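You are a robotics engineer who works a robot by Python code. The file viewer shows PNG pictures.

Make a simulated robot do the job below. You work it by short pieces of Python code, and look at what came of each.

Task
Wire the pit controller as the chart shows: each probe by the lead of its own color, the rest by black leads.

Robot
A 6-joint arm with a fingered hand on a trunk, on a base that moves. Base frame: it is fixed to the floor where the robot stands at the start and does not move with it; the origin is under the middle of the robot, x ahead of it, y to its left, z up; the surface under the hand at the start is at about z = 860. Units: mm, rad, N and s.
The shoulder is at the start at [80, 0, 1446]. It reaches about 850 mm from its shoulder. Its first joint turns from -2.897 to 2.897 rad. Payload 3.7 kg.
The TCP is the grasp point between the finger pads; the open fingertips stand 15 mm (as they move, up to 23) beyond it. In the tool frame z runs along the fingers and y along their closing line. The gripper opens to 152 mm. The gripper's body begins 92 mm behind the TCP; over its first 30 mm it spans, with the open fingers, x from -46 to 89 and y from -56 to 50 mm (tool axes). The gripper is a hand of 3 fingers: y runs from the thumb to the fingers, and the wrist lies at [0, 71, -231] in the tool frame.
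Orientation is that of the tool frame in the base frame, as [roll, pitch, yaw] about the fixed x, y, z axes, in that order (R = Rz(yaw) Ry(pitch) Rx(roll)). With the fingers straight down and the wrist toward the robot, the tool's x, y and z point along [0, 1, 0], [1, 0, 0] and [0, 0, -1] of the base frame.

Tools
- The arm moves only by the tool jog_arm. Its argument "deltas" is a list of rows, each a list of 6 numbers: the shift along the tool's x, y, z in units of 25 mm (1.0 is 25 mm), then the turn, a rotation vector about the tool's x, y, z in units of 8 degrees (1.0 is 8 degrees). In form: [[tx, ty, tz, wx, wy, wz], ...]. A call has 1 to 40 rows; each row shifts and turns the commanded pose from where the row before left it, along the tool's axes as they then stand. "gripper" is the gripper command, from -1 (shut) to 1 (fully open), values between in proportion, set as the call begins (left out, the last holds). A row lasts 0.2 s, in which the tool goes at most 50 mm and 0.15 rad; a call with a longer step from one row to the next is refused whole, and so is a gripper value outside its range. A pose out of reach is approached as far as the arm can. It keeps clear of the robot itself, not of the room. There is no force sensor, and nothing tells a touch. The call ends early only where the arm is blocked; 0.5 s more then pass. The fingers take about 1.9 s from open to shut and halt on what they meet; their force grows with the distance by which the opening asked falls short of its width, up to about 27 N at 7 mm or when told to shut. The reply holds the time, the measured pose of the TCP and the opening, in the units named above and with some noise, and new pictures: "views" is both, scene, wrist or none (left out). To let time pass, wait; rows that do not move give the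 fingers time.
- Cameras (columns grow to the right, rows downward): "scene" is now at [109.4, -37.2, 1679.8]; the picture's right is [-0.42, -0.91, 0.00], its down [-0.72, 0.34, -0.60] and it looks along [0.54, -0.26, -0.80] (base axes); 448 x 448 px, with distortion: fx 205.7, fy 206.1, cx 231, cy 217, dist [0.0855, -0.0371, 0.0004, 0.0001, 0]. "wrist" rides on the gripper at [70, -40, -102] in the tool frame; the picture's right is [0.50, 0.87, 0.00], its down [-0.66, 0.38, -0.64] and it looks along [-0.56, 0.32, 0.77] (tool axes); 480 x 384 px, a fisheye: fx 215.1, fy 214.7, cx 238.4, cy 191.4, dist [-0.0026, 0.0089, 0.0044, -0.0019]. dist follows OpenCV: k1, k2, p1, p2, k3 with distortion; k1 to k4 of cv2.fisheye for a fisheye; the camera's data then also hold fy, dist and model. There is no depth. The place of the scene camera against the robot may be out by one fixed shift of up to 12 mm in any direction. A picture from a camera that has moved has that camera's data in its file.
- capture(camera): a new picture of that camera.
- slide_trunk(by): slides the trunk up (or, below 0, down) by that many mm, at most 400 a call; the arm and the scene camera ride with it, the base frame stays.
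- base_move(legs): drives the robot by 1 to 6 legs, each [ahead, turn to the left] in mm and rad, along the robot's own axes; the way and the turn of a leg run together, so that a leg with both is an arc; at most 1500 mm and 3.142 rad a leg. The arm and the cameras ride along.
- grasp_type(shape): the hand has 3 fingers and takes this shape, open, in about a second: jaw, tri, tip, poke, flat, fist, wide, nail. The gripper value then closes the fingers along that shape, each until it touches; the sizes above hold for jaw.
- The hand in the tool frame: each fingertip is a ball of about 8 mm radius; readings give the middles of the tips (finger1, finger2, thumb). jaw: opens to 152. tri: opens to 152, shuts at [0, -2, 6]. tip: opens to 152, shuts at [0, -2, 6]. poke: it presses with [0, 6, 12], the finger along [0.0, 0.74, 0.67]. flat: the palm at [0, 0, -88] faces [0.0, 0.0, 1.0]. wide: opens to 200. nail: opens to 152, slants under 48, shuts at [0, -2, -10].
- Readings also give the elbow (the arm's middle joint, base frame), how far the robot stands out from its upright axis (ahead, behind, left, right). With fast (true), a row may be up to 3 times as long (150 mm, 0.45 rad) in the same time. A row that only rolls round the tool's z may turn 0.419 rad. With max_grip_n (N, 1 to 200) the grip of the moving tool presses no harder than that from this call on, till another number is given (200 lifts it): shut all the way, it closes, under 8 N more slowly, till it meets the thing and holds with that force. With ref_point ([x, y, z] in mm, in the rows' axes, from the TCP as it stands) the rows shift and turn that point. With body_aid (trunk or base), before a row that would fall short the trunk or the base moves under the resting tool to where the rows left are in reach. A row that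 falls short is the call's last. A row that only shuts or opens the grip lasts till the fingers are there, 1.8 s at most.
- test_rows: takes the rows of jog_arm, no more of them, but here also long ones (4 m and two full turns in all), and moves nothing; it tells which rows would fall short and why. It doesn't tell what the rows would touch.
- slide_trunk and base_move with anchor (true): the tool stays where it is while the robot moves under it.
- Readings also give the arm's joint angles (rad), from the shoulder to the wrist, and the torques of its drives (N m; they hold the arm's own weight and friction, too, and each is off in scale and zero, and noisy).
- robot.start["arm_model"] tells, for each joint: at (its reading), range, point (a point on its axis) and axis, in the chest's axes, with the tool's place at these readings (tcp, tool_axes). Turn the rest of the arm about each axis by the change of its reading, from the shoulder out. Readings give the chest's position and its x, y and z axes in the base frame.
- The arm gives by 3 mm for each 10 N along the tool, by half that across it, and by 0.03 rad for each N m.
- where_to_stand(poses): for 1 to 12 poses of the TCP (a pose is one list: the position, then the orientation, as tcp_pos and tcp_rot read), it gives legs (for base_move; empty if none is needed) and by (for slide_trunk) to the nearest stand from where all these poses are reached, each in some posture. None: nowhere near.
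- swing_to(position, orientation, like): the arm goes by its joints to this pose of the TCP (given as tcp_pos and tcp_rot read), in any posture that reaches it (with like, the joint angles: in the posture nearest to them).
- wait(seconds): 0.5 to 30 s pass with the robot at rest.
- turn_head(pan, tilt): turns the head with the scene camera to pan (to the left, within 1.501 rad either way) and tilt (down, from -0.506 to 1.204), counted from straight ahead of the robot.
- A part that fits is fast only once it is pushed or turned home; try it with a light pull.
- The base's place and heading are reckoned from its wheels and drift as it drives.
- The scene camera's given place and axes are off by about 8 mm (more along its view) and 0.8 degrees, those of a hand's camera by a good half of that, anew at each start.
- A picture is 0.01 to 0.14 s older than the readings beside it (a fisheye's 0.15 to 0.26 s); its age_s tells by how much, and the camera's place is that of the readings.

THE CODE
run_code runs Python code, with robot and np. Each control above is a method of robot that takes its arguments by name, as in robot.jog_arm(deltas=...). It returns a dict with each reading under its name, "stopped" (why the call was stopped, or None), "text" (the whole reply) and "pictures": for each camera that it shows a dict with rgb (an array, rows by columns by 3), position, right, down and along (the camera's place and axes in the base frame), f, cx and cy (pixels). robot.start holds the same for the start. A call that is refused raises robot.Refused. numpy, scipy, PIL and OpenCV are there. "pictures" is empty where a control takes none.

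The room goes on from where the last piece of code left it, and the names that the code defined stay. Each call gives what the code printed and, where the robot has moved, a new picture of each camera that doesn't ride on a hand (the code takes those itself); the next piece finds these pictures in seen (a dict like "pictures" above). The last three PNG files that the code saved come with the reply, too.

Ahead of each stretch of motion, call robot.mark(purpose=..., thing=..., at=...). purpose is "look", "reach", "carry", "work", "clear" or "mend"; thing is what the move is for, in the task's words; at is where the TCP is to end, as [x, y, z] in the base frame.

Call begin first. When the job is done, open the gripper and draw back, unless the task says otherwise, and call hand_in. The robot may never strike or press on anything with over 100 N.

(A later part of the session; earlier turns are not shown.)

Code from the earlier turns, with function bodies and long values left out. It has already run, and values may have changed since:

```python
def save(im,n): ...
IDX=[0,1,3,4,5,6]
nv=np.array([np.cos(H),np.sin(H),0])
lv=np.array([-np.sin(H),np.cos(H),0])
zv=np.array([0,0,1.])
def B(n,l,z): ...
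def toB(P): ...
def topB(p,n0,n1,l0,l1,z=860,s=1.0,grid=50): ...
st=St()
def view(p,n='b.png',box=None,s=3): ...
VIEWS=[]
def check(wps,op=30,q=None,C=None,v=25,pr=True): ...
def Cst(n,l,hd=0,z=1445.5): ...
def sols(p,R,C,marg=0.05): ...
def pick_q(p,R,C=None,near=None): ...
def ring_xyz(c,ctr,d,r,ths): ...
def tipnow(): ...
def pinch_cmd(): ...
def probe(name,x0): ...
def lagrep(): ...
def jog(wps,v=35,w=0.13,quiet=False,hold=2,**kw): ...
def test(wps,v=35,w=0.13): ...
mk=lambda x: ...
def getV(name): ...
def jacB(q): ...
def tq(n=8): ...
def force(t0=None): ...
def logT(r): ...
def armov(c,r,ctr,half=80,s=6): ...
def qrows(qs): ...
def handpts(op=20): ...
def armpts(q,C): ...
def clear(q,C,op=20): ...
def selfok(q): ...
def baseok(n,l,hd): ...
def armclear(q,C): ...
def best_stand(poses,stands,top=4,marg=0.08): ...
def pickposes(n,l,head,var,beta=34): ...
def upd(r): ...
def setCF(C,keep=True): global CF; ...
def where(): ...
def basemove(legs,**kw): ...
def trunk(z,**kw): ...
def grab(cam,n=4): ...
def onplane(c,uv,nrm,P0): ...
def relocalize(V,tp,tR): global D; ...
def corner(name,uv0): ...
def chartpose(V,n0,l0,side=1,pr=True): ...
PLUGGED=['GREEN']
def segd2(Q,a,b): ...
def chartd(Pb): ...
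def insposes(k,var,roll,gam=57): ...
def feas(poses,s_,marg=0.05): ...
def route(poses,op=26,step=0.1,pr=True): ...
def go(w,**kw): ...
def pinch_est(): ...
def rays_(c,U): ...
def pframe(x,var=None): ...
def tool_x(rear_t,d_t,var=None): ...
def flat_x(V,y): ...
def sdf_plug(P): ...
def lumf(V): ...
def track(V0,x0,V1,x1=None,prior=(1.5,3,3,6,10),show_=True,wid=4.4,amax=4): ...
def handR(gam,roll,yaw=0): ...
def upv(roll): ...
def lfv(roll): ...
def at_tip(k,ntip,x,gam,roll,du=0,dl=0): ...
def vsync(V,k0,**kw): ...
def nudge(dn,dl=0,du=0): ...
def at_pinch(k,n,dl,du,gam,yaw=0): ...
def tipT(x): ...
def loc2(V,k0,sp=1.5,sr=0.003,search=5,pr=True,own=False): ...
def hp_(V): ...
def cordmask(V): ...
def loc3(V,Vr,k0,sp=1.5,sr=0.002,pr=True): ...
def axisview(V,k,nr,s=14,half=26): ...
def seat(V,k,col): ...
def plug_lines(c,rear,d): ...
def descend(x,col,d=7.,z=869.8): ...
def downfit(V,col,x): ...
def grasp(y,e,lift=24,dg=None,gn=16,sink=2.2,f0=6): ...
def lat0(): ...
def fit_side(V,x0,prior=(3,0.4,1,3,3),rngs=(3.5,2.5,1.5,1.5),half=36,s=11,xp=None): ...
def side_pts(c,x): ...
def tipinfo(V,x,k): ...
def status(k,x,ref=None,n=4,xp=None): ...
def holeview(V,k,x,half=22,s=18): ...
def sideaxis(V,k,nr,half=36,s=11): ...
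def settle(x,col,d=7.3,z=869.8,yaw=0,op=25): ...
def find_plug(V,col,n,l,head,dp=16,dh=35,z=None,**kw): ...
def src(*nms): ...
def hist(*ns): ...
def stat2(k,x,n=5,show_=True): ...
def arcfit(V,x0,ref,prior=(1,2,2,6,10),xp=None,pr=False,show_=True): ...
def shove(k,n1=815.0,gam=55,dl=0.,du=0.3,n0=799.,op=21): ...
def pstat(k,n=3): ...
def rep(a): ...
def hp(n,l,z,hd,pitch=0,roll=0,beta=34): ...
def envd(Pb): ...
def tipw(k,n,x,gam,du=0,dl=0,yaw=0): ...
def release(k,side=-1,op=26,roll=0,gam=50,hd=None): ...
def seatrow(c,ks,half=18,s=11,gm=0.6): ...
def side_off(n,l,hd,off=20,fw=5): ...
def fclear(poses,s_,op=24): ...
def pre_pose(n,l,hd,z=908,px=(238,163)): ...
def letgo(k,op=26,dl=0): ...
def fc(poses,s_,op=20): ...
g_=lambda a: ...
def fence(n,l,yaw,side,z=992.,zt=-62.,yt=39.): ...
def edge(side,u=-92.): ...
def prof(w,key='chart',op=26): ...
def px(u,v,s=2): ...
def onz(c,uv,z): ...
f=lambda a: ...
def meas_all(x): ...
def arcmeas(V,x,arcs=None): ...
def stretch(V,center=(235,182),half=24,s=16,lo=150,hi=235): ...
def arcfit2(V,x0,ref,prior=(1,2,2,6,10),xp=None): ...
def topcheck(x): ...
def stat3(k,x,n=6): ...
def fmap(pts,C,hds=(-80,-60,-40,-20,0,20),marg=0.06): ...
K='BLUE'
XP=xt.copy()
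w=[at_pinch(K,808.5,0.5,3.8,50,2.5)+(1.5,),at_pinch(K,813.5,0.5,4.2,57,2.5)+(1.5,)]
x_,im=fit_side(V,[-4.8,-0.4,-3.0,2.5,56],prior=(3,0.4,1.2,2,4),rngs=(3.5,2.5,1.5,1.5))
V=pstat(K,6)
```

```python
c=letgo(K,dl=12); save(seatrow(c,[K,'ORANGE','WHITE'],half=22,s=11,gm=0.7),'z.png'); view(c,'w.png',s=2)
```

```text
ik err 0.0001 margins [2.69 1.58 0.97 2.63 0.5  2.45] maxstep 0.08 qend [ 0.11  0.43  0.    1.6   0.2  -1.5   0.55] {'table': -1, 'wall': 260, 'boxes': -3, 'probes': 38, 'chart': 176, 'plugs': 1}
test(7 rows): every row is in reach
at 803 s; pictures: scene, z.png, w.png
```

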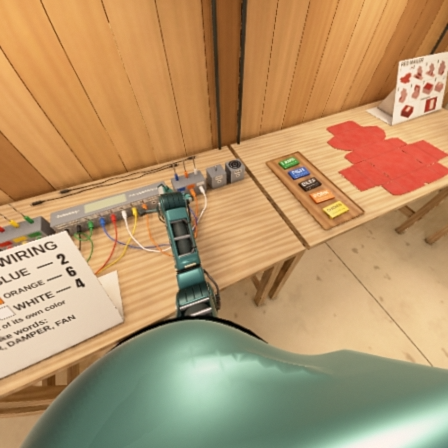

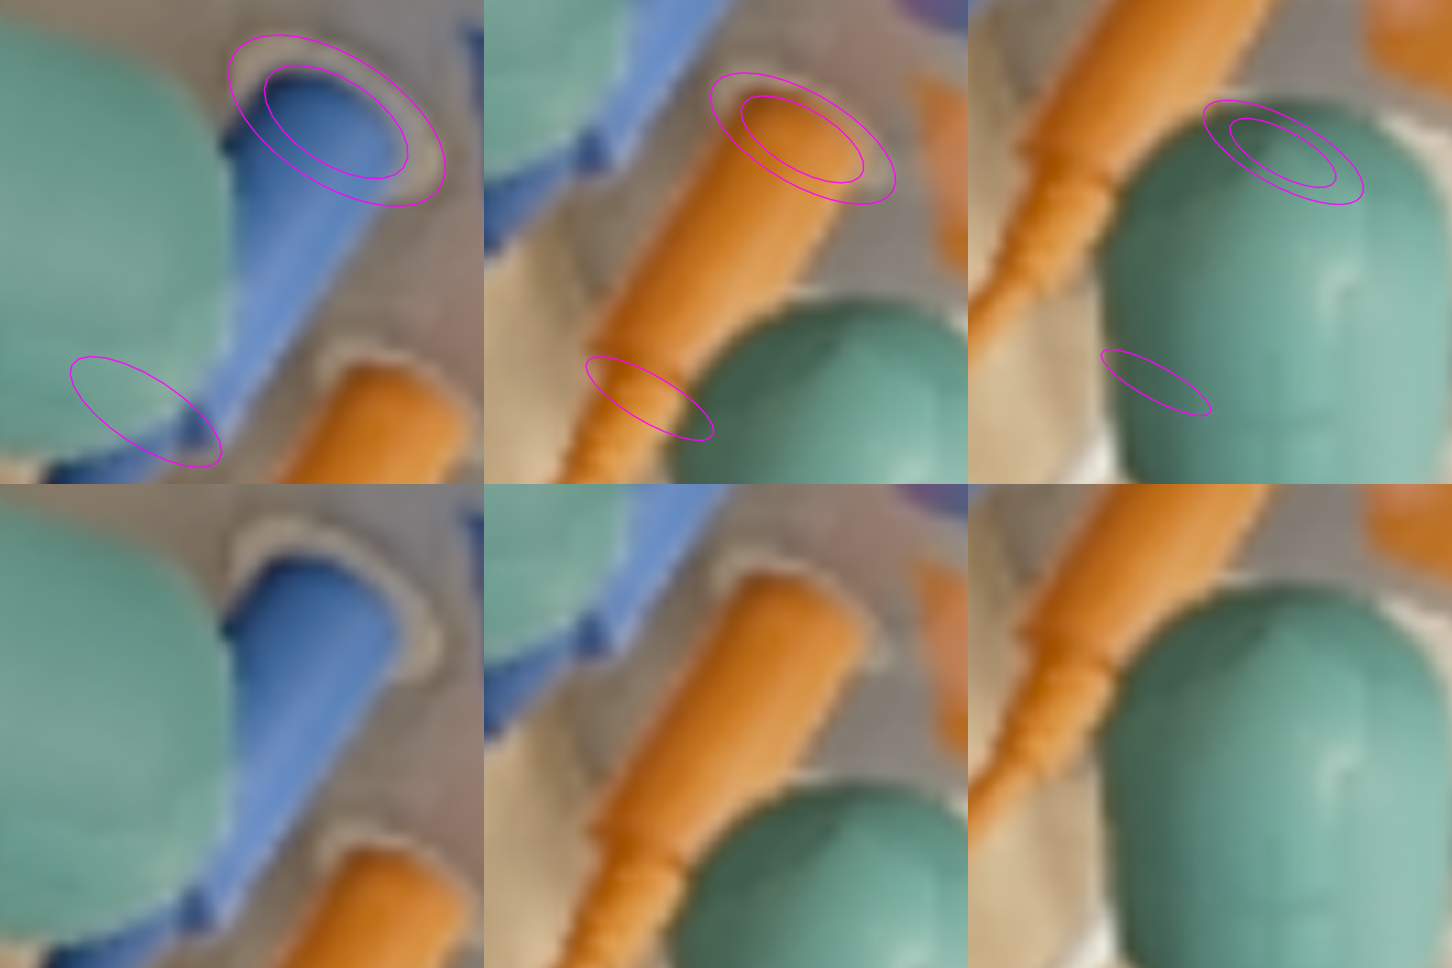

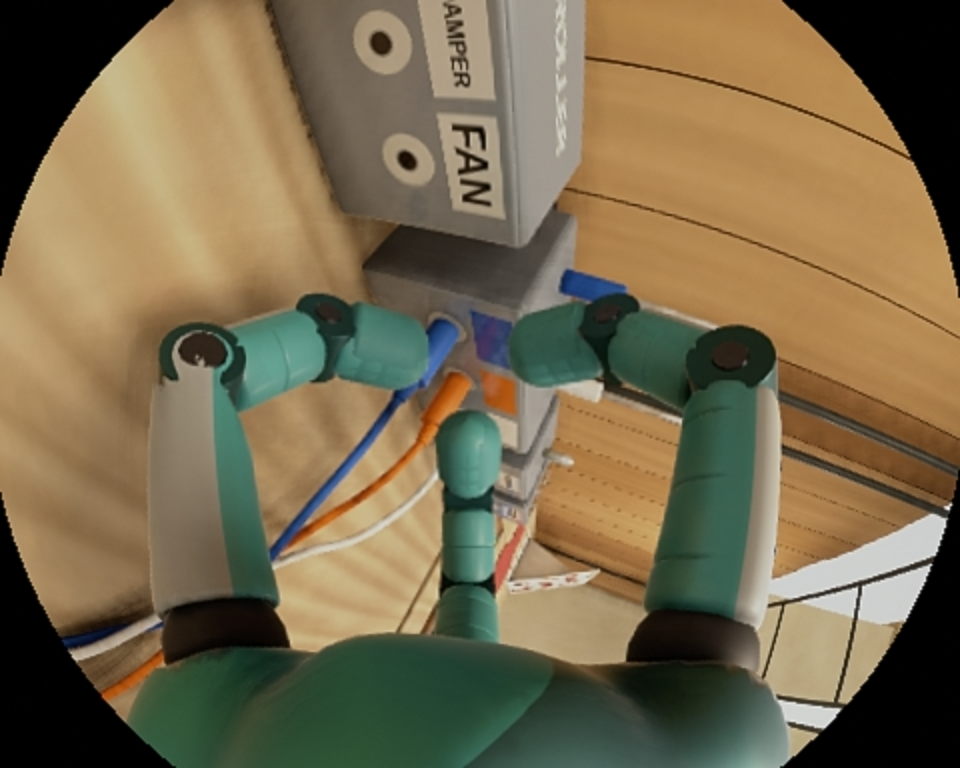

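```python
VAR='f1'; ROLL=0
res=[]
for op in(2,26,46):
  hpts=handpts(op)
  for hd in range(-150,151,10):
    for beta in(0,10,20,30,40):
      for roll in(-30,-20,-10,0,10,20,30):
        p,R=hp(1000,-560,900,hd,0,roll,beta); P=toB(hpts[:,:3]@R.T+p); low=P[:,2]-hpts[:,3]; zmin=low.min()
        cand=np.where(low<zmin+1.0)[0]; i=cand[np.argmax(P[cand,0])]
        dn=1104-(P[:,0]+hpts[:,3]).max(); ncon=P[i,0]+dn
        if ncon>1078: res.append((ncon,op,hd,beta,roll,i,p+nv*dn+zv*(862-zmin)+lv*(-560-P[i,1]),R))
res.sort(key=lambda r:-r[0]); print(len(res))
C2=Cst(452,-372,0,1300); k=0
for r_ in res:
    so=[q for q in sols(r_[6],r_[7],C2,0.1) if selfok(q)]
    if so:
        cl=clear(so[0],C2,r_[1])
        if cl['wall']>=3:
            print(round(r_[0],1),r_[1:6],so[0][IDX].round(2).tolist(),{k_:cl[k_] for k_ in('wall','boxes','probes')}); k+=1
    if k>=25: break
```

```text
13
at 803 s; pictures: none, as the robot has not moved
```

```python
res=[]
for op in(2,26,46):
  hpts=handpts(op)
  for hd in range(-150,151,10):
    for beta in(10,20,30,35,40,45):
      for roll in(-20,-10,0,10,20):
        p,R=hp(1000,-560,900,hd,0,roll,beta); P=toB(hpts[:,:3]@R.T+p); low=P[:,2]-hpts[:,3]; zmin=low.min()
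        cand=np.where(low<zmin+1.0)[0]; i=cand[np.argmax(P[cand,0])]
        dn=1104-(P[:,0]+hpts[:,3]).max(); ncon=P[i,0]+dn
        if ncon>1066: res.append((ncon,op,hd,beta,roll,int(i),p+nv*dn+zv*(862-zmin)+lv*(-500-P[i,1]),R))
res.sort(key=lambda r:-r[0]); print(len(res)); k=0
for r_ in res[:150]:
    so=[q for q in sols(r_[6],r_[7],C2,0.1) if selfok(q)]
    if so:
        cl=clear(so[0],C2,r_[1])
        if cl['wall']>=3:
            print(round(r_[0],1),r_[1:6],so[0][IDX].round(2).tolist(),{k_:cl[k_] for k_ in('wall','boxes','probes')}); k+=1
    if k>=12: break
print([(i,p.get('name'),p['tips'][:,2].round().tolist(),np.hypot(*p['tips'][:,:2].T).round().tolist()) for i,p in enumerate(VIEWS[:30]) if 'tips' in p])
```

```text
129
1094.2 (26, 50, 45, 0, 16) [0.42, 0.99, 0.4, 0.5, -1.88, -0.45] {'wall': 4, 'boxes': 74, 'probes': 17}
1082.1 (26, -40, 45, 0, 23) [0.32, 0.41, 1.54, 0.42, -1.39, 1.22] {'wall': 4, 'boxes': 41, 'probes': -32}
1080.9 (46, -40, 45, 0, 23) [0.35, 0.41, 1.55, 0.43, -1.41, 1.21] {'wall': 4, 'boxes': 44, 'probes': -28}
1079.9 (46, -50, 45, 0, 23) [0.29, 0.38, 1.6, 0.3, -1.35, 1.42] {'wall': 4, 'boxes': 43, 'probes': -27}
1078.7 (2, -40, 45, 0, 23) [0.3, 0.39, 1.54, 0.41, -1.37, 1.24] {'wall': 4, 'boxes': 39, 'probes': -34}
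1078.6 (2, -30, 45, 0, 23) [0.35, 0.42, 1.5, 0.52, -1.45, 1.04] {'wall': 4, 'boxes': 40, 'probes': -35}
1077.2 (46, -40, 40, 0, 23) [0.36, 0.45, 1.51, 0.46, -1.49, 1.24] {'wall': 4, 'boxes': 45, 'probes': -23}
1075.5 (26, -50, 45, 0, 23) [0.27, 0.37, 1.6, 0.29, -1.33, 1.44] {'wall': 4, 'boxes': 41, 'probes': -28}
1075.2 (46, -60, 45, 0, 23) [0.22, 0.36, 1.63, 0.15, -1.31, 1.64] {'wall': 4, 'boxes': 42, 'probes': -17}
1074.6 (26, -40, 40, 0, 23) [0.34, 0.44, 1.52, 0.45, -1.48, 1.26] {'wall': 4, 'boxes': 44, 'probes': -26}
1073.5 (46, -50, 40, 0, 23) [0.31, 0.41, 1.58, 0.35, -1.43, 1.44] {'wall': 4, 'boxes': 46, 'probes': -23}
1073.5 (2, -30, 40, 0, 23) [0.36, 0.46, 1.46, 0.54, -1.53, 1.08] {'wall': 4, 'boxes': 42, 'probes': -29}
[(2, 'g_pre', [6.0, 6.0, 6.0], [22.0, 22.0, 22.0]), (3, 'g_pre2', [6.0, 6.0, 6.0], [22.0, 22.0, 22.0]), (4, 'g_down', [6.0, 6.0, 6.0], [22.0, 22.0, 22.0]), (5, 'g_closed', [6.0, 6.0, 6.0], [13.0, 14.0, 14.0]), (6, 'g_up', [6.0, 5.0, 6.0], [20.0, 20.0, 20.0]), (7, 'g_down2', [6.0, 5.0, 6.0], [20.0, 20.0, 20.0]), (8, 'g_closed2', [3.0, 5.0, 4.0], [8.0, 12.0, 11.0]), (9, 'g_up2', [6.0, 6.0, 6.0], [20.0, 21.0, 20.0]), (10, 'g_down3', [6.0, 6.0, 6.0], [20.0, 19.0, 19.0]), (11, 'g_closed3', [4.0, 6.0, 6.0], [11.0, 12.0, 14.0]), (12, 'g_lift', [6.0, 6.0, 6.0], [13.0, 14.0, 14.0]), (13, 'g_pen', [6.0, 6.0, 6.0], [21.0, 21.0, 21.0]), (14, 'g_pen_down', [7.0, 6.0, 5.0], [20.0, 21.0, 18.0]), (15, 'g_pen_closed', [4.0, -0.0, 4.0], [12.0, 2.0, 11.0]), (16, 'g_pen_lift', [6.0, 5.0, 6.0], [11.0, 12.0, 11.0]), (17, 'g_pen_closed2', [6.0, 3.0, 6.0], [13.0, 9.0, 13.0]), (18, 'g_pen_lift2', [6.0, 6.0, 6.0], [13.0, 14.0, 13.0]), (19, 'g_nail_pre', [-10.0, -10.0, -10.0], [21.0, 21.0, 21.0]), (20, 'g_nail_down', [-10.0, -10.0, -10.0], [21.0, 21.0, 21.0]), (21, 'g_nail_closed',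 [-11.0, -10.0, -10.0], [14.0, 14.0, 14.0]), (22, 'g_nail_lift', [-10.0, -10.0, -10.0], [14.0, 14.0, 14.0]), (23, 'g_nail_hold', [-10.0, -10.0, -10.0], [14.0, 14.0, 14.0]), (24, 'g_nail_12', [-10.0, -10.0, -11.0], [14.0, 14.0, 14.0]), (25, 'g_nail_high', [-10.0, -10.0, -9.0], [14.0, 14.0, 15.0]), (26, 'g_np_pre', [-11.0, -11.0, -10.0], [21.0, 21.0, 22.0]), (27, 'g_np_down', [-11.0, -11.0, -10.0], [21.0, 21.0, 21.0]), (28, 'g_np_closed', [-10.0, -12.0, -10.0], [16.0, 9.0, 14.0]), (29, 'g_np_lift', [-10.0, -11.0, -10.0], [16.0, 11.0, 14.0])]
at 803 s; pictures: none, as the robot has not moved
```

```python
def knuckle_pose(n,l,z,hd,beta,op=26,idx=23,roll=0):
    hpts=handpts(op); p,R=hp(1000,-500,900,hd,0,roll,beta); P=hpts[idx,:3]@R.T+p
    return p+B(n,l,z)-P,R
for zc in(1300,1380,1450):
    C2=Cst(452,-372,0,zc); print('chest',zc)
    for hd,beta in((-40,45),(-40,40),(-50,45),(-50,40),(-30,40),(-45,36)):
        out=[]
        for n,l in((1073,-495),(1010,-495),(1060,-430),(1076,-420),(990,-380),(980,-260)):
            T=knuckle_pose(n,l,876 if l<-480 else 871,hd,beta); so=[q for q in sols(*T,C2,0.06) if selfok(q)]
            if so: cl=clear(so[0],C2,26); out.append((cl['wall'],cl['boxes'],cl['probes']))
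            else: out.append(None)
        print('  ',hd,beta,out)
```

```text
chest 1300
   -40 45 [(13, 45, -24), (76, -1, -32), (26, 39, 3), (10, 40, 11), (96, -19, 47), (106, -26, 151)]
   -40 40 [(6, 45, -22), (69, 6, -24), (19, 45, -3), (3, 41, 5), (89, -13, 45), (99, -23, 150)]
   -50 45 [(7, 43, -23), (70, 1, -32), (20, 43, 25), (4, 39, 34), (90, -19, 58), (100, -27, 164)]
   -50 40 [(0, 45, -23), (63, 4, -24), (13, 44, 16), (-3, 41, 24), (83, -16, 56), (93, -25, 162)]
   -30 40 [(0, 45, -24), (63, 7, -23), (13, 44, -19), (-3, 41, -13), (83, -11, 28), (93, -17, 136)]
   -45 36 [(-3, 45, -22), (60, 8, -16), (10, 45, 0), (-6, 40, 8), (80, -12, 48), (90, -21, 156)]
chest 1380
   -40 45 [(13, 53, -11), (76, -1, -32), (26, 39, 7), (10, 54, 16), (96, -19, 47), (106, -26, 151)]
   -40 40 [(6, 62, -4), (69, 7, -24), (19, 48, 5), (3, 62, 13), (89, -13, 45), (99, -23, 150)]
   -50 45 [(7, 56, -10), (70, 1, -32), (20, 43, 28), (4, 57, 37), (90, -19, 58), (100, -27, 164)]
   -50 40 [(0, 64, -5), (63, 4, -24), (13, 51, 22), (-3, 65, 30), (83, -16, 56), (93, -25, 162)]
   -30 40 [(0, 61, -2), (63, 7, -23), (13, 48, -6), (-3, 62, 0), (83, -11, 28), (93, -17, 137)]
   -45 36 [(-3, 70, 1), (60, 8, -16), (10, 56, 10), (-6, 70, 18), (80, -12, 48), (90, -21, 156)]
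chest 1450
   -40 45 [(13, 53, 1), (76, -1, -32), (26, 39, 9), (10, 54, 20), (96, -19, 47), (106, -26, 151)]
   -40 40 [(6, 62, 11), (69, 7, -24), (19, 48, 11), (3, 62, 21), (89, -13, 45), (99, -23, 150)]
   -50 45 [(7, 57, 0), (70, 1, -31), (20, 43, 30), (4, 57, 41), (90, -19, 58), (100, -27, 164)]
   -50 40 [(0, 64, 10), (63, 4, -24), (13, 51, 26), (-3, 65, 36), (83, -16, 56), (93, -25, 162)]
   -30 40 [(0, 61, 14), (63, 7, -23), (13, 48, 5), (-3, 62, 12), (83, -11, 28), (93, -17, 137)]
   -45 36 [(-3, 70, 18), (60, 8, -16), (10, 56, 19), (-6, 70, 28), (80, -12, 48), (90, -21, 156)]
at 803 s; pictures: none, as the robot has not moved
```

```python
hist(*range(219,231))
VAR='f2'
C2=Cst(452,-372,0,1300)
for p in[(1057,42,876,60,0,0,34),(1055,42,876,55,0,0,34),(1030,38,875,65,0,0,34),(995,35,875,80,0,0,34),(1000,35,870,70,0,0,34),(1000,35,870,90,0,0,34),(1000,-55,870,75,0,0,34),(1000,-200,1010,50,10,0,34)]:
    print(p,[(q[IDX].round(2).tolist(),bool(selfok(q)),clear(q,C2,26)) for q in sols(*hp(*p),C2,0.04)])
```

```text
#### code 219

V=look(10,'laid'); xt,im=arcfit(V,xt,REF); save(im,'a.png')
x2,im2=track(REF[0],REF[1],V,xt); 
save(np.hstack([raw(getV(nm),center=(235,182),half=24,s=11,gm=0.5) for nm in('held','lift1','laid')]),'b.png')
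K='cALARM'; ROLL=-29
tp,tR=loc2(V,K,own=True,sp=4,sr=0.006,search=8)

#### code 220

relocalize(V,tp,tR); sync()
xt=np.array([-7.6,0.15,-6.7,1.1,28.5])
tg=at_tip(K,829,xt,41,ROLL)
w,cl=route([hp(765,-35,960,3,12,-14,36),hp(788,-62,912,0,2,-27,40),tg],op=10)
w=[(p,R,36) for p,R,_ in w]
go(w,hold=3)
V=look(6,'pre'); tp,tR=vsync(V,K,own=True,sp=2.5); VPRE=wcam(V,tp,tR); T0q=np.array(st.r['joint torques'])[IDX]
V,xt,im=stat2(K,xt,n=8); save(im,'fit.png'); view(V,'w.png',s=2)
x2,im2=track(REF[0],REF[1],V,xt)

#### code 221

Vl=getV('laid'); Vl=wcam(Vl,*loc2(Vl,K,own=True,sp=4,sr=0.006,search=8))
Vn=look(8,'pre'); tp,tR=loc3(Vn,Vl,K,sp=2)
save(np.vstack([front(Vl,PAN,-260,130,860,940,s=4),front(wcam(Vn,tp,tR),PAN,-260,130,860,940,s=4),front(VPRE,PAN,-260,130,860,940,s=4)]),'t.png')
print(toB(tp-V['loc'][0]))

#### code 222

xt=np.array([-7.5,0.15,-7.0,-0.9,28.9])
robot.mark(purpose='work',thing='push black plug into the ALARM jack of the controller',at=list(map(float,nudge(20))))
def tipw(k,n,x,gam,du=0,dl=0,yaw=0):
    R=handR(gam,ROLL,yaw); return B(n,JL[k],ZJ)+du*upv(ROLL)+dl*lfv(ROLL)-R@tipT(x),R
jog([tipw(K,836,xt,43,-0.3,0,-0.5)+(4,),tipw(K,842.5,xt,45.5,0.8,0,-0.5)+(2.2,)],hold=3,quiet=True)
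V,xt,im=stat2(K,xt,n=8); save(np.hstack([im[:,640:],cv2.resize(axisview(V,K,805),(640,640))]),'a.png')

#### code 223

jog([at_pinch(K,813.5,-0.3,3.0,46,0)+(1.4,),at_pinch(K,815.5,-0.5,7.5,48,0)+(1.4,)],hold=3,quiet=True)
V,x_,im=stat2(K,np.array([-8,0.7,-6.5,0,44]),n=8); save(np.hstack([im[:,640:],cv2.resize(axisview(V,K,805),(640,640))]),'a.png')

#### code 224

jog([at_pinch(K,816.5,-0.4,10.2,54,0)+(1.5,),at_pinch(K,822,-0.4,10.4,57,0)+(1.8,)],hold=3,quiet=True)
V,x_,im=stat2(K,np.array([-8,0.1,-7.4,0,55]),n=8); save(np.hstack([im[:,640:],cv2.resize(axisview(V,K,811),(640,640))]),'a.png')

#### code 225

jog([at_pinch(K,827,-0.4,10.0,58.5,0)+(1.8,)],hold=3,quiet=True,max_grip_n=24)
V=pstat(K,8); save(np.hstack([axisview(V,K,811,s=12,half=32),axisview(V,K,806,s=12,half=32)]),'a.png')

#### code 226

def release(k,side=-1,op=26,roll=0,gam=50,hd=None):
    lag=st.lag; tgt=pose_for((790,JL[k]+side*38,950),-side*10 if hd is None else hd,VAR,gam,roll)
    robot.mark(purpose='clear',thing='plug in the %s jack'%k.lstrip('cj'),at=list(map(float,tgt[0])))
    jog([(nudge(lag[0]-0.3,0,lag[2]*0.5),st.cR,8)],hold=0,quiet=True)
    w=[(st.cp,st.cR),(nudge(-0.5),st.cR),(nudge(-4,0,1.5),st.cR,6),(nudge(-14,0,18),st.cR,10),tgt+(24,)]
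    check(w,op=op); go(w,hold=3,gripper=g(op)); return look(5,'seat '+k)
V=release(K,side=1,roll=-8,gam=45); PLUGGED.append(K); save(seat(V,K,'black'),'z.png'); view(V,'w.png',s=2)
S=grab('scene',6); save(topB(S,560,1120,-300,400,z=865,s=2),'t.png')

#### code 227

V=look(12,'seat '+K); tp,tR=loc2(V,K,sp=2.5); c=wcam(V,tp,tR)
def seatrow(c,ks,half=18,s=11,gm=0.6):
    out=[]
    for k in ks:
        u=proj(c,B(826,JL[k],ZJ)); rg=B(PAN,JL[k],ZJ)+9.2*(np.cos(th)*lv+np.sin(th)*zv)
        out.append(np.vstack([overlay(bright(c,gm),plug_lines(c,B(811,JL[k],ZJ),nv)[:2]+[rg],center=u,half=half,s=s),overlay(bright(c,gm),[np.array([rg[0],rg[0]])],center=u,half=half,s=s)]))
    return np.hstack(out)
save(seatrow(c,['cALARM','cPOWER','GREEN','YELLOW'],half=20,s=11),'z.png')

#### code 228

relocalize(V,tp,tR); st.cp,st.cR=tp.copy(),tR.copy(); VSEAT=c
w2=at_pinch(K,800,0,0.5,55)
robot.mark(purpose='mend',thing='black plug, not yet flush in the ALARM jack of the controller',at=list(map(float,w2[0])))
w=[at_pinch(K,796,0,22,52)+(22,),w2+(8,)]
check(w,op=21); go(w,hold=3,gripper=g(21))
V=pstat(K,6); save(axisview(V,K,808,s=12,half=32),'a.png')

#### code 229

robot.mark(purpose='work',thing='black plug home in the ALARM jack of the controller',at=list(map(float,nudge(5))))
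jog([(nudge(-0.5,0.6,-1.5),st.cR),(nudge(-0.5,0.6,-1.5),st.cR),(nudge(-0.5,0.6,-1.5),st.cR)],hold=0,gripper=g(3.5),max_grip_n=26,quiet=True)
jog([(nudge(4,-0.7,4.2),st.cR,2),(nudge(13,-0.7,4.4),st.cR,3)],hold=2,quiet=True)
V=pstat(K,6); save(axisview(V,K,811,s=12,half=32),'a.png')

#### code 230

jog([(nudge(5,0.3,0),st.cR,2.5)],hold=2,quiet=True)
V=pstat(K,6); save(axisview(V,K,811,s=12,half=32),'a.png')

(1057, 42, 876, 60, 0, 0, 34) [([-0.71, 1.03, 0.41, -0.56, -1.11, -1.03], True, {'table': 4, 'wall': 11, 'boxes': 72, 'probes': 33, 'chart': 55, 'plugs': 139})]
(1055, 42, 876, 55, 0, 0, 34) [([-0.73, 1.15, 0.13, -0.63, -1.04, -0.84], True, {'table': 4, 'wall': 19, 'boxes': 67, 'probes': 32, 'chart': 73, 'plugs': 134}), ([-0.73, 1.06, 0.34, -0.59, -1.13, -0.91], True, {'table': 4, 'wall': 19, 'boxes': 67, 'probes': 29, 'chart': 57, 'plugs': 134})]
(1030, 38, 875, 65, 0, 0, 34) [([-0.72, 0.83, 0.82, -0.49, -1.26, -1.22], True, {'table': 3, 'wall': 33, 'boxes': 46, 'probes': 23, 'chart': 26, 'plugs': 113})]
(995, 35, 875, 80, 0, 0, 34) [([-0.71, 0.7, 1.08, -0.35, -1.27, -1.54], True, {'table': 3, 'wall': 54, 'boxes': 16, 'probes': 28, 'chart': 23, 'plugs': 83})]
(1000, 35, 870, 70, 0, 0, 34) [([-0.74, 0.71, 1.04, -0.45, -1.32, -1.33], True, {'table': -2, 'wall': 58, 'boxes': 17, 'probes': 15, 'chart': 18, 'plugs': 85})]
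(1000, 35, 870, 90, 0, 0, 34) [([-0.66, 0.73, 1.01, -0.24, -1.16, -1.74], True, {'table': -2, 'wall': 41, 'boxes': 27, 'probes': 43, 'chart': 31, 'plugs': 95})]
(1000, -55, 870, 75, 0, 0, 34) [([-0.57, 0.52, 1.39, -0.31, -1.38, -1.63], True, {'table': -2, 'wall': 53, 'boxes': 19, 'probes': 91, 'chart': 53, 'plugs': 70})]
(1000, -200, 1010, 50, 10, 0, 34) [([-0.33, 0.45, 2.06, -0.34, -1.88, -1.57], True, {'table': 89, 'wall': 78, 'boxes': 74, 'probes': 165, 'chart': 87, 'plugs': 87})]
at 803 s; pictures: none, as the robot has not moved
```

```python
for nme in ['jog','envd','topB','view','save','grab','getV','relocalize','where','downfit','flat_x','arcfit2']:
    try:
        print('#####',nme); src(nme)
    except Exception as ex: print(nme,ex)
print(PLUGGED); where(); print(st.q, st.r['opening'])
S=grab('scene',3); 
from PIL import Image
Image.fromarray(S['rgb']).resize((1344,1344),Image.BICUBIC).save('/tmp/s.png')
```

```text
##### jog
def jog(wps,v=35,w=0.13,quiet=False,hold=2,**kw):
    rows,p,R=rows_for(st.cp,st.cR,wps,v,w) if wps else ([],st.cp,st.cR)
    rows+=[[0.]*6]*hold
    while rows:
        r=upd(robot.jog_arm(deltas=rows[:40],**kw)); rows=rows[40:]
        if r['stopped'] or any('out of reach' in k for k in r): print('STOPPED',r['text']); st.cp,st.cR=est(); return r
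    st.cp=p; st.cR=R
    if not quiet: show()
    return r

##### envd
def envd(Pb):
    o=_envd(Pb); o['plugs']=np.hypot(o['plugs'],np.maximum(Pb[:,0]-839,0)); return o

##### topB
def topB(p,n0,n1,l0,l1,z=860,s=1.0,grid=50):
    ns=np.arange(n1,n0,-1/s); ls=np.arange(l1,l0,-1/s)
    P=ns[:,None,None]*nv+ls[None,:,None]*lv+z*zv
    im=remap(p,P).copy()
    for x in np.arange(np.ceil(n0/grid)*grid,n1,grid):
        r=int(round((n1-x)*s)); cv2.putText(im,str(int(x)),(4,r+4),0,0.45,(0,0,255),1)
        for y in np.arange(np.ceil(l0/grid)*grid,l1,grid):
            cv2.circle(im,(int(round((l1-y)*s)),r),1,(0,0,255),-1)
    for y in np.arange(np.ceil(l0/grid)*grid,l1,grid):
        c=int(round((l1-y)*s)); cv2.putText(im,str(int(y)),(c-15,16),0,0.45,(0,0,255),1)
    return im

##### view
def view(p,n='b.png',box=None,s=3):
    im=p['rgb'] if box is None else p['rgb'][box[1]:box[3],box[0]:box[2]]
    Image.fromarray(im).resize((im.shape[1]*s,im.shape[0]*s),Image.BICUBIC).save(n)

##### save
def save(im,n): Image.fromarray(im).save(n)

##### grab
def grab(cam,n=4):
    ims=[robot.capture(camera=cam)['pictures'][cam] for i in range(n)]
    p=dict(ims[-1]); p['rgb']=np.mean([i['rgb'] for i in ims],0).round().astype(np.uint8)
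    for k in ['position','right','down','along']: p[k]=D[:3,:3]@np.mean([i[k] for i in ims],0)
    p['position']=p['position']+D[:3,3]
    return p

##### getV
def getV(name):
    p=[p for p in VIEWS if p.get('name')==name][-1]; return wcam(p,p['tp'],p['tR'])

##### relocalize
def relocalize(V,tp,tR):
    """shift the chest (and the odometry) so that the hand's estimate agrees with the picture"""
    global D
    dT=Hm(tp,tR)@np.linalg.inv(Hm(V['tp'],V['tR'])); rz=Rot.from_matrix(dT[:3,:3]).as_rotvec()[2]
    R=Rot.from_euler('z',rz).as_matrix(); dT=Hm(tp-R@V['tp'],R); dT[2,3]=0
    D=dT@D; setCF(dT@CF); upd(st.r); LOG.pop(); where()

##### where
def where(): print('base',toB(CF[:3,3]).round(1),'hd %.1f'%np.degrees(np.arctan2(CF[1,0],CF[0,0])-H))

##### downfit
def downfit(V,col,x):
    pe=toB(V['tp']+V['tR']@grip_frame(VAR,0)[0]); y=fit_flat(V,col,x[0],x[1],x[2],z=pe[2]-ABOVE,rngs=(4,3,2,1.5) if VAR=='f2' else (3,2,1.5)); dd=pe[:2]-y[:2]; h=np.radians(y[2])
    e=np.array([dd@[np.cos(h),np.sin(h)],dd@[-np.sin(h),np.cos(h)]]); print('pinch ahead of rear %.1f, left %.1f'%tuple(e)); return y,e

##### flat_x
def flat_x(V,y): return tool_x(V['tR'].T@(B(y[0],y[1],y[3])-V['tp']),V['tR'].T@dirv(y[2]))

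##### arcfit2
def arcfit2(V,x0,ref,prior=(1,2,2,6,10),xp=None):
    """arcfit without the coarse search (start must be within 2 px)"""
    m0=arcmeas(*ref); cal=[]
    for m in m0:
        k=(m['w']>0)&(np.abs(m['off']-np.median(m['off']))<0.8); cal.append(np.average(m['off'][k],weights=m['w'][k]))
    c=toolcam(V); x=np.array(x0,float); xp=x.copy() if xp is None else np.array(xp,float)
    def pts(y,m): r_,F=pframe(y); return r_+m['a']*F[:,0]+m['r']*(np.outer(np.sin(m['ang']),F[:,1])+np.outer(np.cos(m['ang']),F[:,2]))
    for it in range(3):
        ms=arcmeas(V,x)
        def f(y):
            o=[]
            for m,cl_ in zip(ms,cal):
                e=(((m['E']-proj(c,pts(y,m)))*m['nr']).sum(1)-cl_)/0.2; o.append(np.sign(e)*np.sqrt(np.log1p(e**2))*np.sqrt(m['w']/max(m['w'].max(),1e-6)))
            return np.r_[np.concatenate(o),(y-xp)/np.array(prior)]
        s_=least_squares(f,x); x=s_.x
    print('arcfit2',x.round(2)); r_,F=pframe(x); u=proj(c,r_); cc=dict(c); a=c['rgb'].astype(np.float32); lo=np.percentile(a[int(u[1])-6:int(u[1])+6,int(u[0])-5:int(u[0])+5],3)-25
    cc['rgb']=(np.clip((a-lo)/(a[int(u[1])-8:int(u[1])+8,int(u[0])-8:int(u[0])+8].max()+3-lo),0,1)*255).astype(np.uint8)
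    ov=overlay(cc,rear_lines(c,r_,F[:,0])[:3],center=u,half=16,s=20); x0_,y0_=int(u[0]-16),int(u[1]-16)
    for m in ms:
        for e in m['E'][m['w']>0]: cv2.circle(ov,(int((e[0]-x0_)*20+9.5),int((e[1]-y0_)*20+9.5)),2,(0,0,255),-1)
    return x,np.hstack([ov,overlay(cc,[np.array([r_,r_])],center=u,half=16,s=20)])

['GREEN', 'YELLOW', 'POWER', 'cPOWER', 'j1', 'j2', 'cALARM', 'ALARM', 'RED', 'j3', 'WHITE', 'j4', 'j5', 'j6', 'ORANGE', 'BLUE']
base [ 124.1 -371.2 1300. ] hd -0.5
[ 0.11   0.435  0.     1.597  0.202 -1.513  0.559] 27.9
at 803 s; pictures: s.png
```

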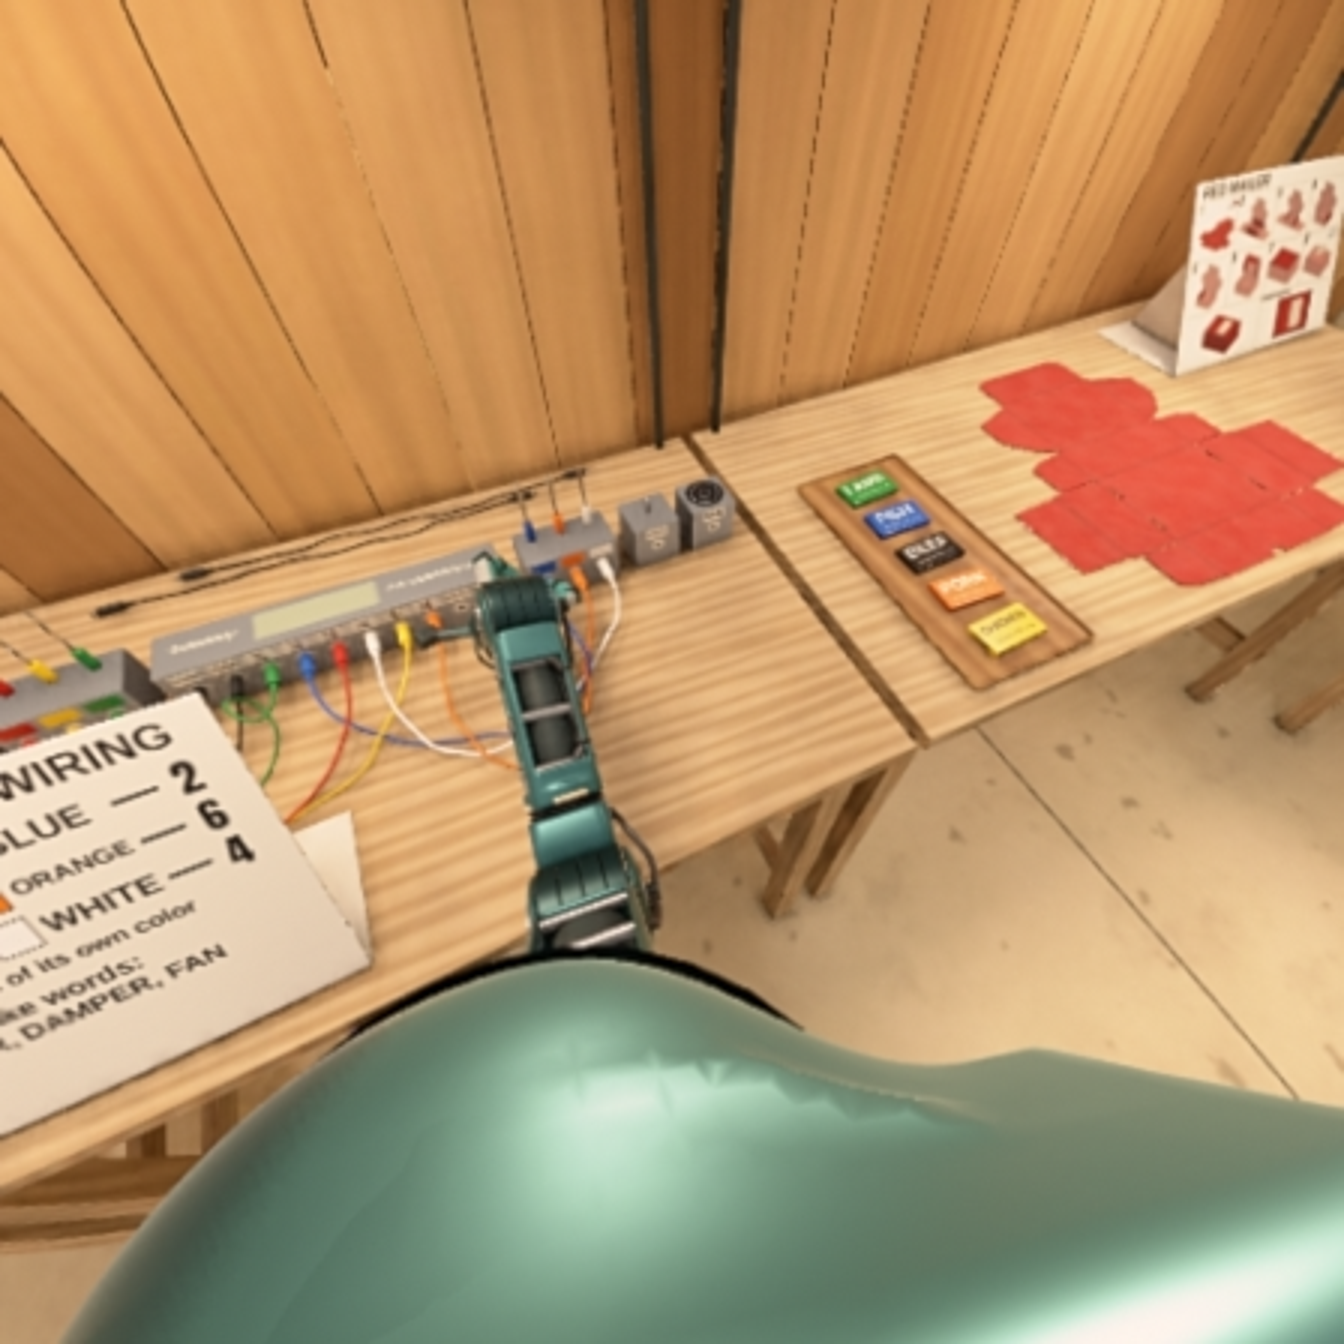

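```python
S=grab('scene',12)
save(topB(S,940,1160,-680,120,z=863,s=2.2,grid=50),'t.png')
print([ (i,p.get('name')) for i,p in enumerate(VIEWS) if p.get('name') in ('oR0','oR1','k1L','lift','lift1','lift2') or (p.get('name') or '').endswith('R')])
save(np.vstack([topB(getV('oR1'),940,1120,-640,-200,z=863,s=3.5,grid=20),topB(getV('k1L'),940,1120,-280,160,z=863,s=3.5,grid=20)]),'t2.png')
```

```text
[(106, 'seat POWER'), (107, 'b0R'), (115, 'seat cPOWER'), (116, 'gR'), (149, 'k1L'), (152, 'lift1'), (153, 'lift2'), (169, 'k1R'), (178, 'rR'), (181, 'lift'), (207, 'wR'), (235, 'yR'), (252, 'oR0'), (253, 'oR1'), (256, 'lift'), (275, 'bR')]
at 803 s; pictures: t.png, t2.png
```

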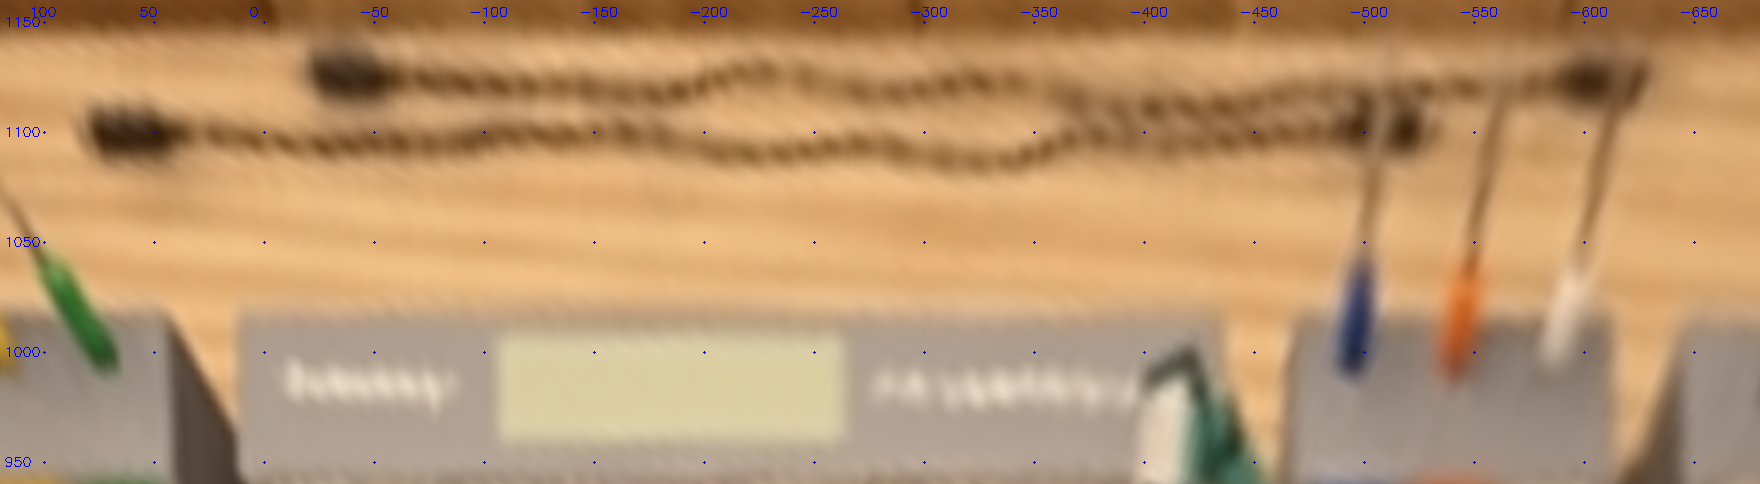

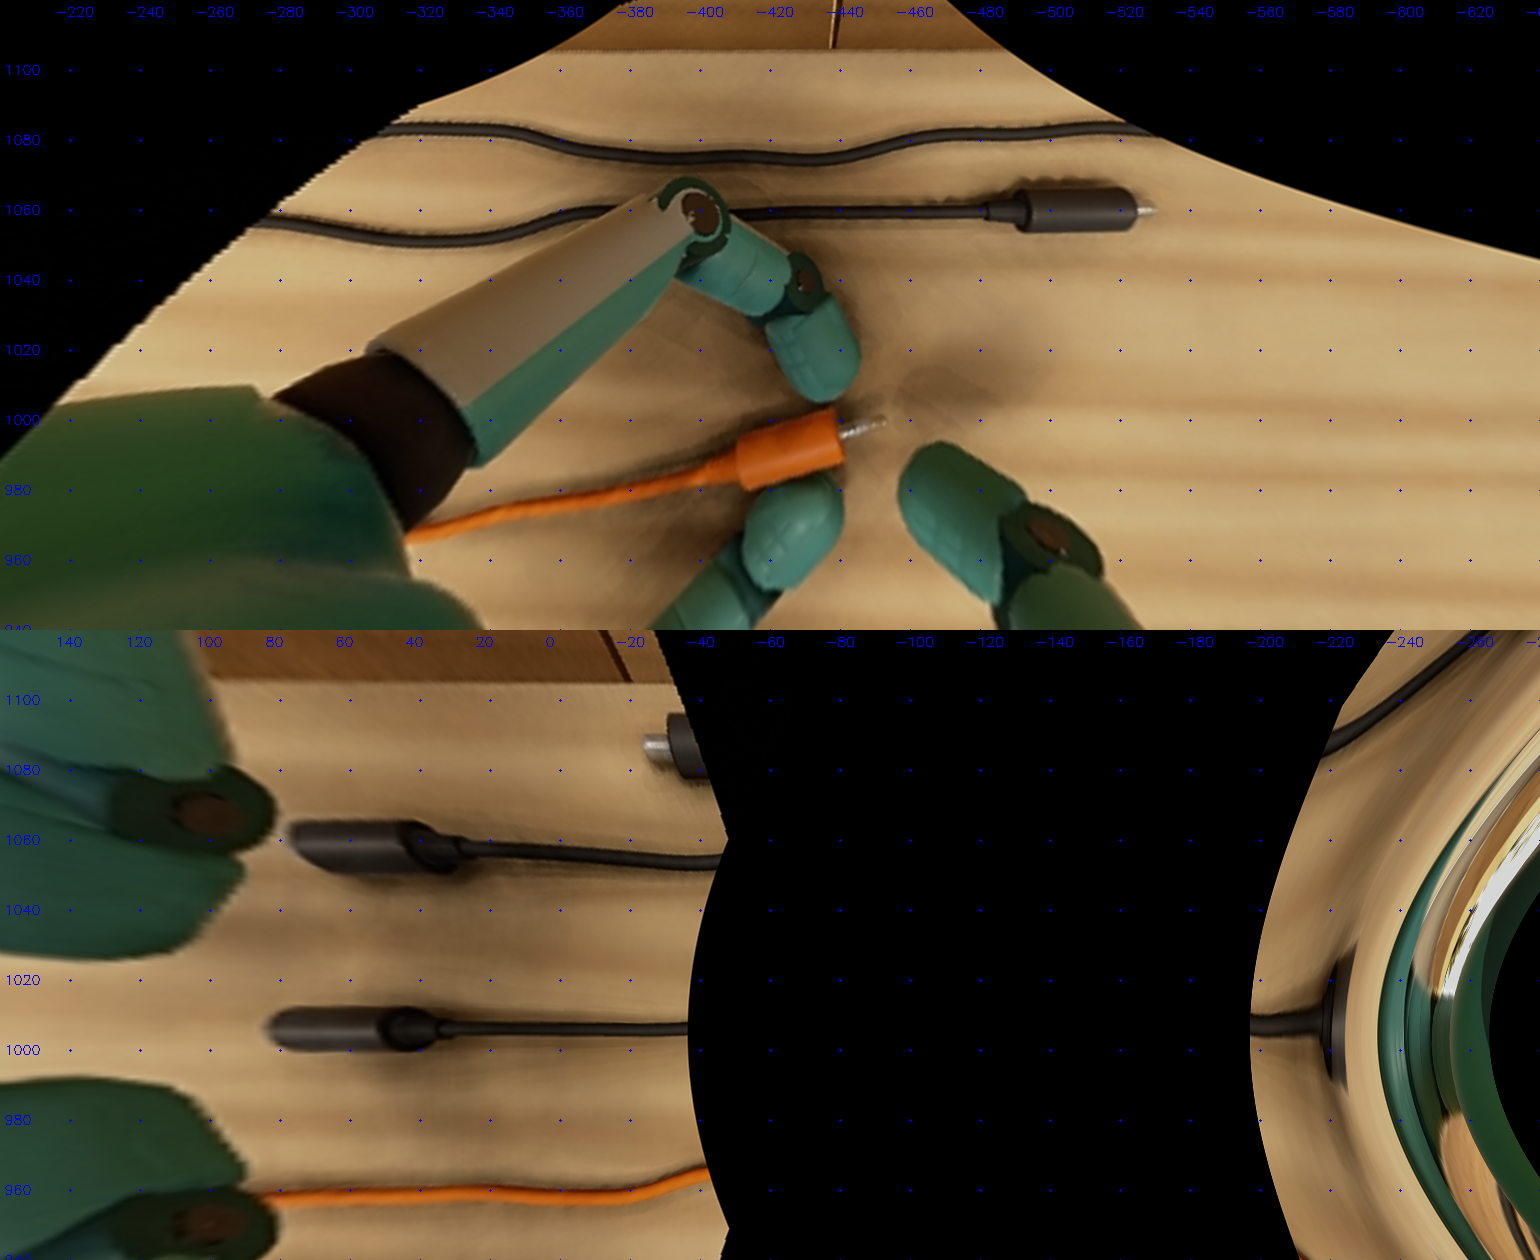

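```python
VAR='f2'; TIPL=37.5; ROLL=0
C2=Cst(452,-372,0,1300)
for pre in[hp(660,-330,1020,30,10),hp(665,-290,1020,40,10),hp(680,-270,1010,45,8)]:
    try:
        w,cl=route([hp(745,-400,985,0,8,-8,40),pre],op=26)
        q=pick_q(*pre); print([min(clear(q,Cst(n,-372,0,1300),26).items(),key=lambda kv:kv[1]) for n in range(124,453,41)])
    except Exception as ex: print('ERR',ex)
for p in[(1020,-80,980,55,5),(1045,20,925,60,0),(1055,38,905,60,0),(1057,42,876,60,0),(1057,30,876,55,0),(1030,38,875,65,0),(995,35,875,80,0)]:
    print(p,[(q[IDX].round(2).tolist(),bool(selfok(q)),clear(q,C2,30)) for q in sols(*hp(*p),C2,0.04)])
fmap([(1000,0,990),(1000,-80,1100),(1000,-180,1220),(1000,-270,1350),(995,-330,1460),(995,-340,1560)],C2,hds=(-20,0,20,40,60,80))
C3=Cst(122,-374,0,1300)
fmap([(665,-340,1560),(625,-540,1535),(562,-690,1470),(556,-692,1428),(560,-630,1385),(588,-530,1300),(660,-425,1170),(735,-380,1040)],C3,hds=(-60,-40,-20,0,20,40))
for k,v,r_ in(('cDAMPER','f2',29),('cFAN','f2',29),('DAMPER','f1',0),('DAMPER','f1',-20),('FAN','f1',0),('FAN','f1',-20),('FAN','f1',-29)): print(k,v,r_,fc(insposes(k,v,r_),(122,-374,0,1300)))
```

```text
ERR no IK
rows 24 qend [-0.16  0.41  0.    2.2  -0.35 -1.97 -1.6 ] {'table': 31, 'wall': 283, 'boxes': 30, 'probes': 74, 'chart': 76, 'plugs': 38} selfok True
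[('chart', 73), ('table', 84), ('table', 83), ('boxes', 80), ('boxes', 70), ('boxes', 70), ('boxes', 70), ('boxes', 71), ('wall', 82)]
rows 25 qend [-0.19  0.44  0.    2.09 -0.33 -1.91 -1.64] {'table': 31, 'wall': 283, 'boxes': 30, 'probes': 74, 'chart': 72, 'plugs': 38} selfok True
[('chart', 68), ('table', 89), ('chart', 82), ('boxes', 64), ('boxes', 61), ('boxes', 61), ('boxes', 61), ('boxes', 64), ('wall', 68)]
(1020, -80, 980, 55, 5) [([-0.57, 0.6, 1.65, -0.45, -1.75, -1.43], True, {'table': 106, 'wall': 54, 'boxes': 59, 'probes': 90, 'chart': 49, 'plugs': 100})]
(1045, 20, 925, 60, 0) [([-0.69, 0.85, 0.98, -0.49, -1.44, -1.25], True, {'table': 53, 'wall': 22, 'boxes': 58, 'probes': 66, 'chart': 33, 'plugs': 129})]
(1055, 38, 905, 60, 0) [([-0.71, 0.94, 0.7, -0.51, -1.29, -1.15], True, {'table': 33, 'wall': 12, 'boxes': 68, 'probes': 50, 'chart': 42, 'plugs': 137})]
(1057, 42, 876, 60, 0) [([-0.71, 1.03, 0.41, -0.56, -1.11, -1.03], True, {'table': 4, 'wall': 10, 'boxes': 70, 'probes': 33, 'chart': 55, 'plugs': 138})]
(1057, 30, 876, 55, 0) [([-0.71, 0.97, 0.54, -0.56, -1.21, -0.99], True, {'table': 4, 'wall': 16, 'boxes': 69, 'probes': 31, 'chart': 45, 'plugs': 136})]
(1030, 38, 875, 65, 0) [([-0.72, 0.83, 0.82, -0.49, -1.26, -1.22], True, {'table': 3, 'wall': 32, 'boxes': 44, 'probes': 23, 'chart': 26, 'plugs': 112})]
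(995, 35, 875, 80, 0) [([-0.71, 0.7, 1.08, -0.35, -1.27, -1.54], True, {'table': 3, 'wall': 53, 'boxes': 15, 'probes': 28, 'chart': 23, 'plugs': 82})]
    (1000, 0, 990) [(-20, []), (0, [30, 70]), (20, [20, 90]), (40, [0, 90]), (60, [0, 90]), (80, [0, 90])]
    (1000, -80, 1100) [(-20, [80, 90]), (0, [50, 90]), (20, [40, 90]), (40, [30, 90]), (60, [20, 90]), (80, [10, 90])]
    (1000, -180, 1220) [(-20, [60, 90]), (0, [50, 90]), (20, [50, 90]), (40, [50, 90]), (60, [50, 90]), (80, [40, 90])]
    (1000, -270, 1350) [(-20, [60, 90]), (0, [60, 90]), (20, [90, 90]), (40, [90, 90]), (60, [60, 90]), (80, [50, 90])]
    (995, -330, 1460) [(-20, [60, 90]), (0, [70, 90]), (20, []), (40, [80, 90]), (60, [70, 90]), (80, [50, 90])]
    (995, -340, 1560) [(-20, [60, 90]), (0, [70, 90]), (20, [90, 90]), (40, [90, 90]), (60, [70, 90]), (80, [50, 90])]
    (665, -340, 1560) [(-60, [70, 90]), (-40, [60, 90]), (-20, [60, 90]), (0, [70, 90]), (20, [90, 90]), (40, [90, 90])]
    (625, -540, 1535) [(-60, [60, 90]), (-40, [60, 90]), (-20, [80, 90]), (0, [90, 90]), (20, [80, 90]), (40, [60, 90])]
    (562, -690, 1470) [(-60, [60, 90]), (-40, [80, 90]), (-20, [80, 90]), (0, [70, 90]), (20, [60, 90]), (40, [50, 90])]
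    (556, -692, 1428) [(-60, [60, 90]), (-40, [70, 90]), (-20, []), (0, [70, 90]), (20, [60, 90]), (40, [50, 90])]
    (560, -630, 1385) [(-60, [60, 90]), (-40, []), (-20, []), (0, []), (20, [60, 90]), (40, [60, 90])]
    (588, -530, 1300) [(-60, [60, 90]), (-40, [90, 90]), (-20, []), (0, []), (20, []), (40, [60, 90])]
    (660, -425, 1170) [(-60, [90, 90]), (-40, [60, 90]), (-20, [50, 90]), (0, [70, 90]), (20, [70, 90]), (40, [40, 90])]
    (735, -380, 1040) [(-60, []), (-40, [50, 90]), (-20, [30, 90]), (0, [20, 90]), (20, [10, 90]), (40, [0, 90])]
cDAMPER f2 29 ([0.03, 0.49, 1.42, -0.14, -1.41, -0.65], 0.34, {'boxes': -1, 'chart': 150})
cFAN f2 29 ([0.11, 0.49, 1.4, -0.1, -1.39, -0.73], 0.35, {'boxes': -1, 'chart': 174})
DAMPER f1 0 None
DAMPER f1 -20 ([0.55, 0.77, 0.89, 0.52, -1.4, 0.07], 0.37, {'boxes': 1, 'chart': 287})
FAN f1 0 None
FAN f1 -20 None
FAN f1 -29 None
at 803 s; pictures: none, as the robot has not moved
```

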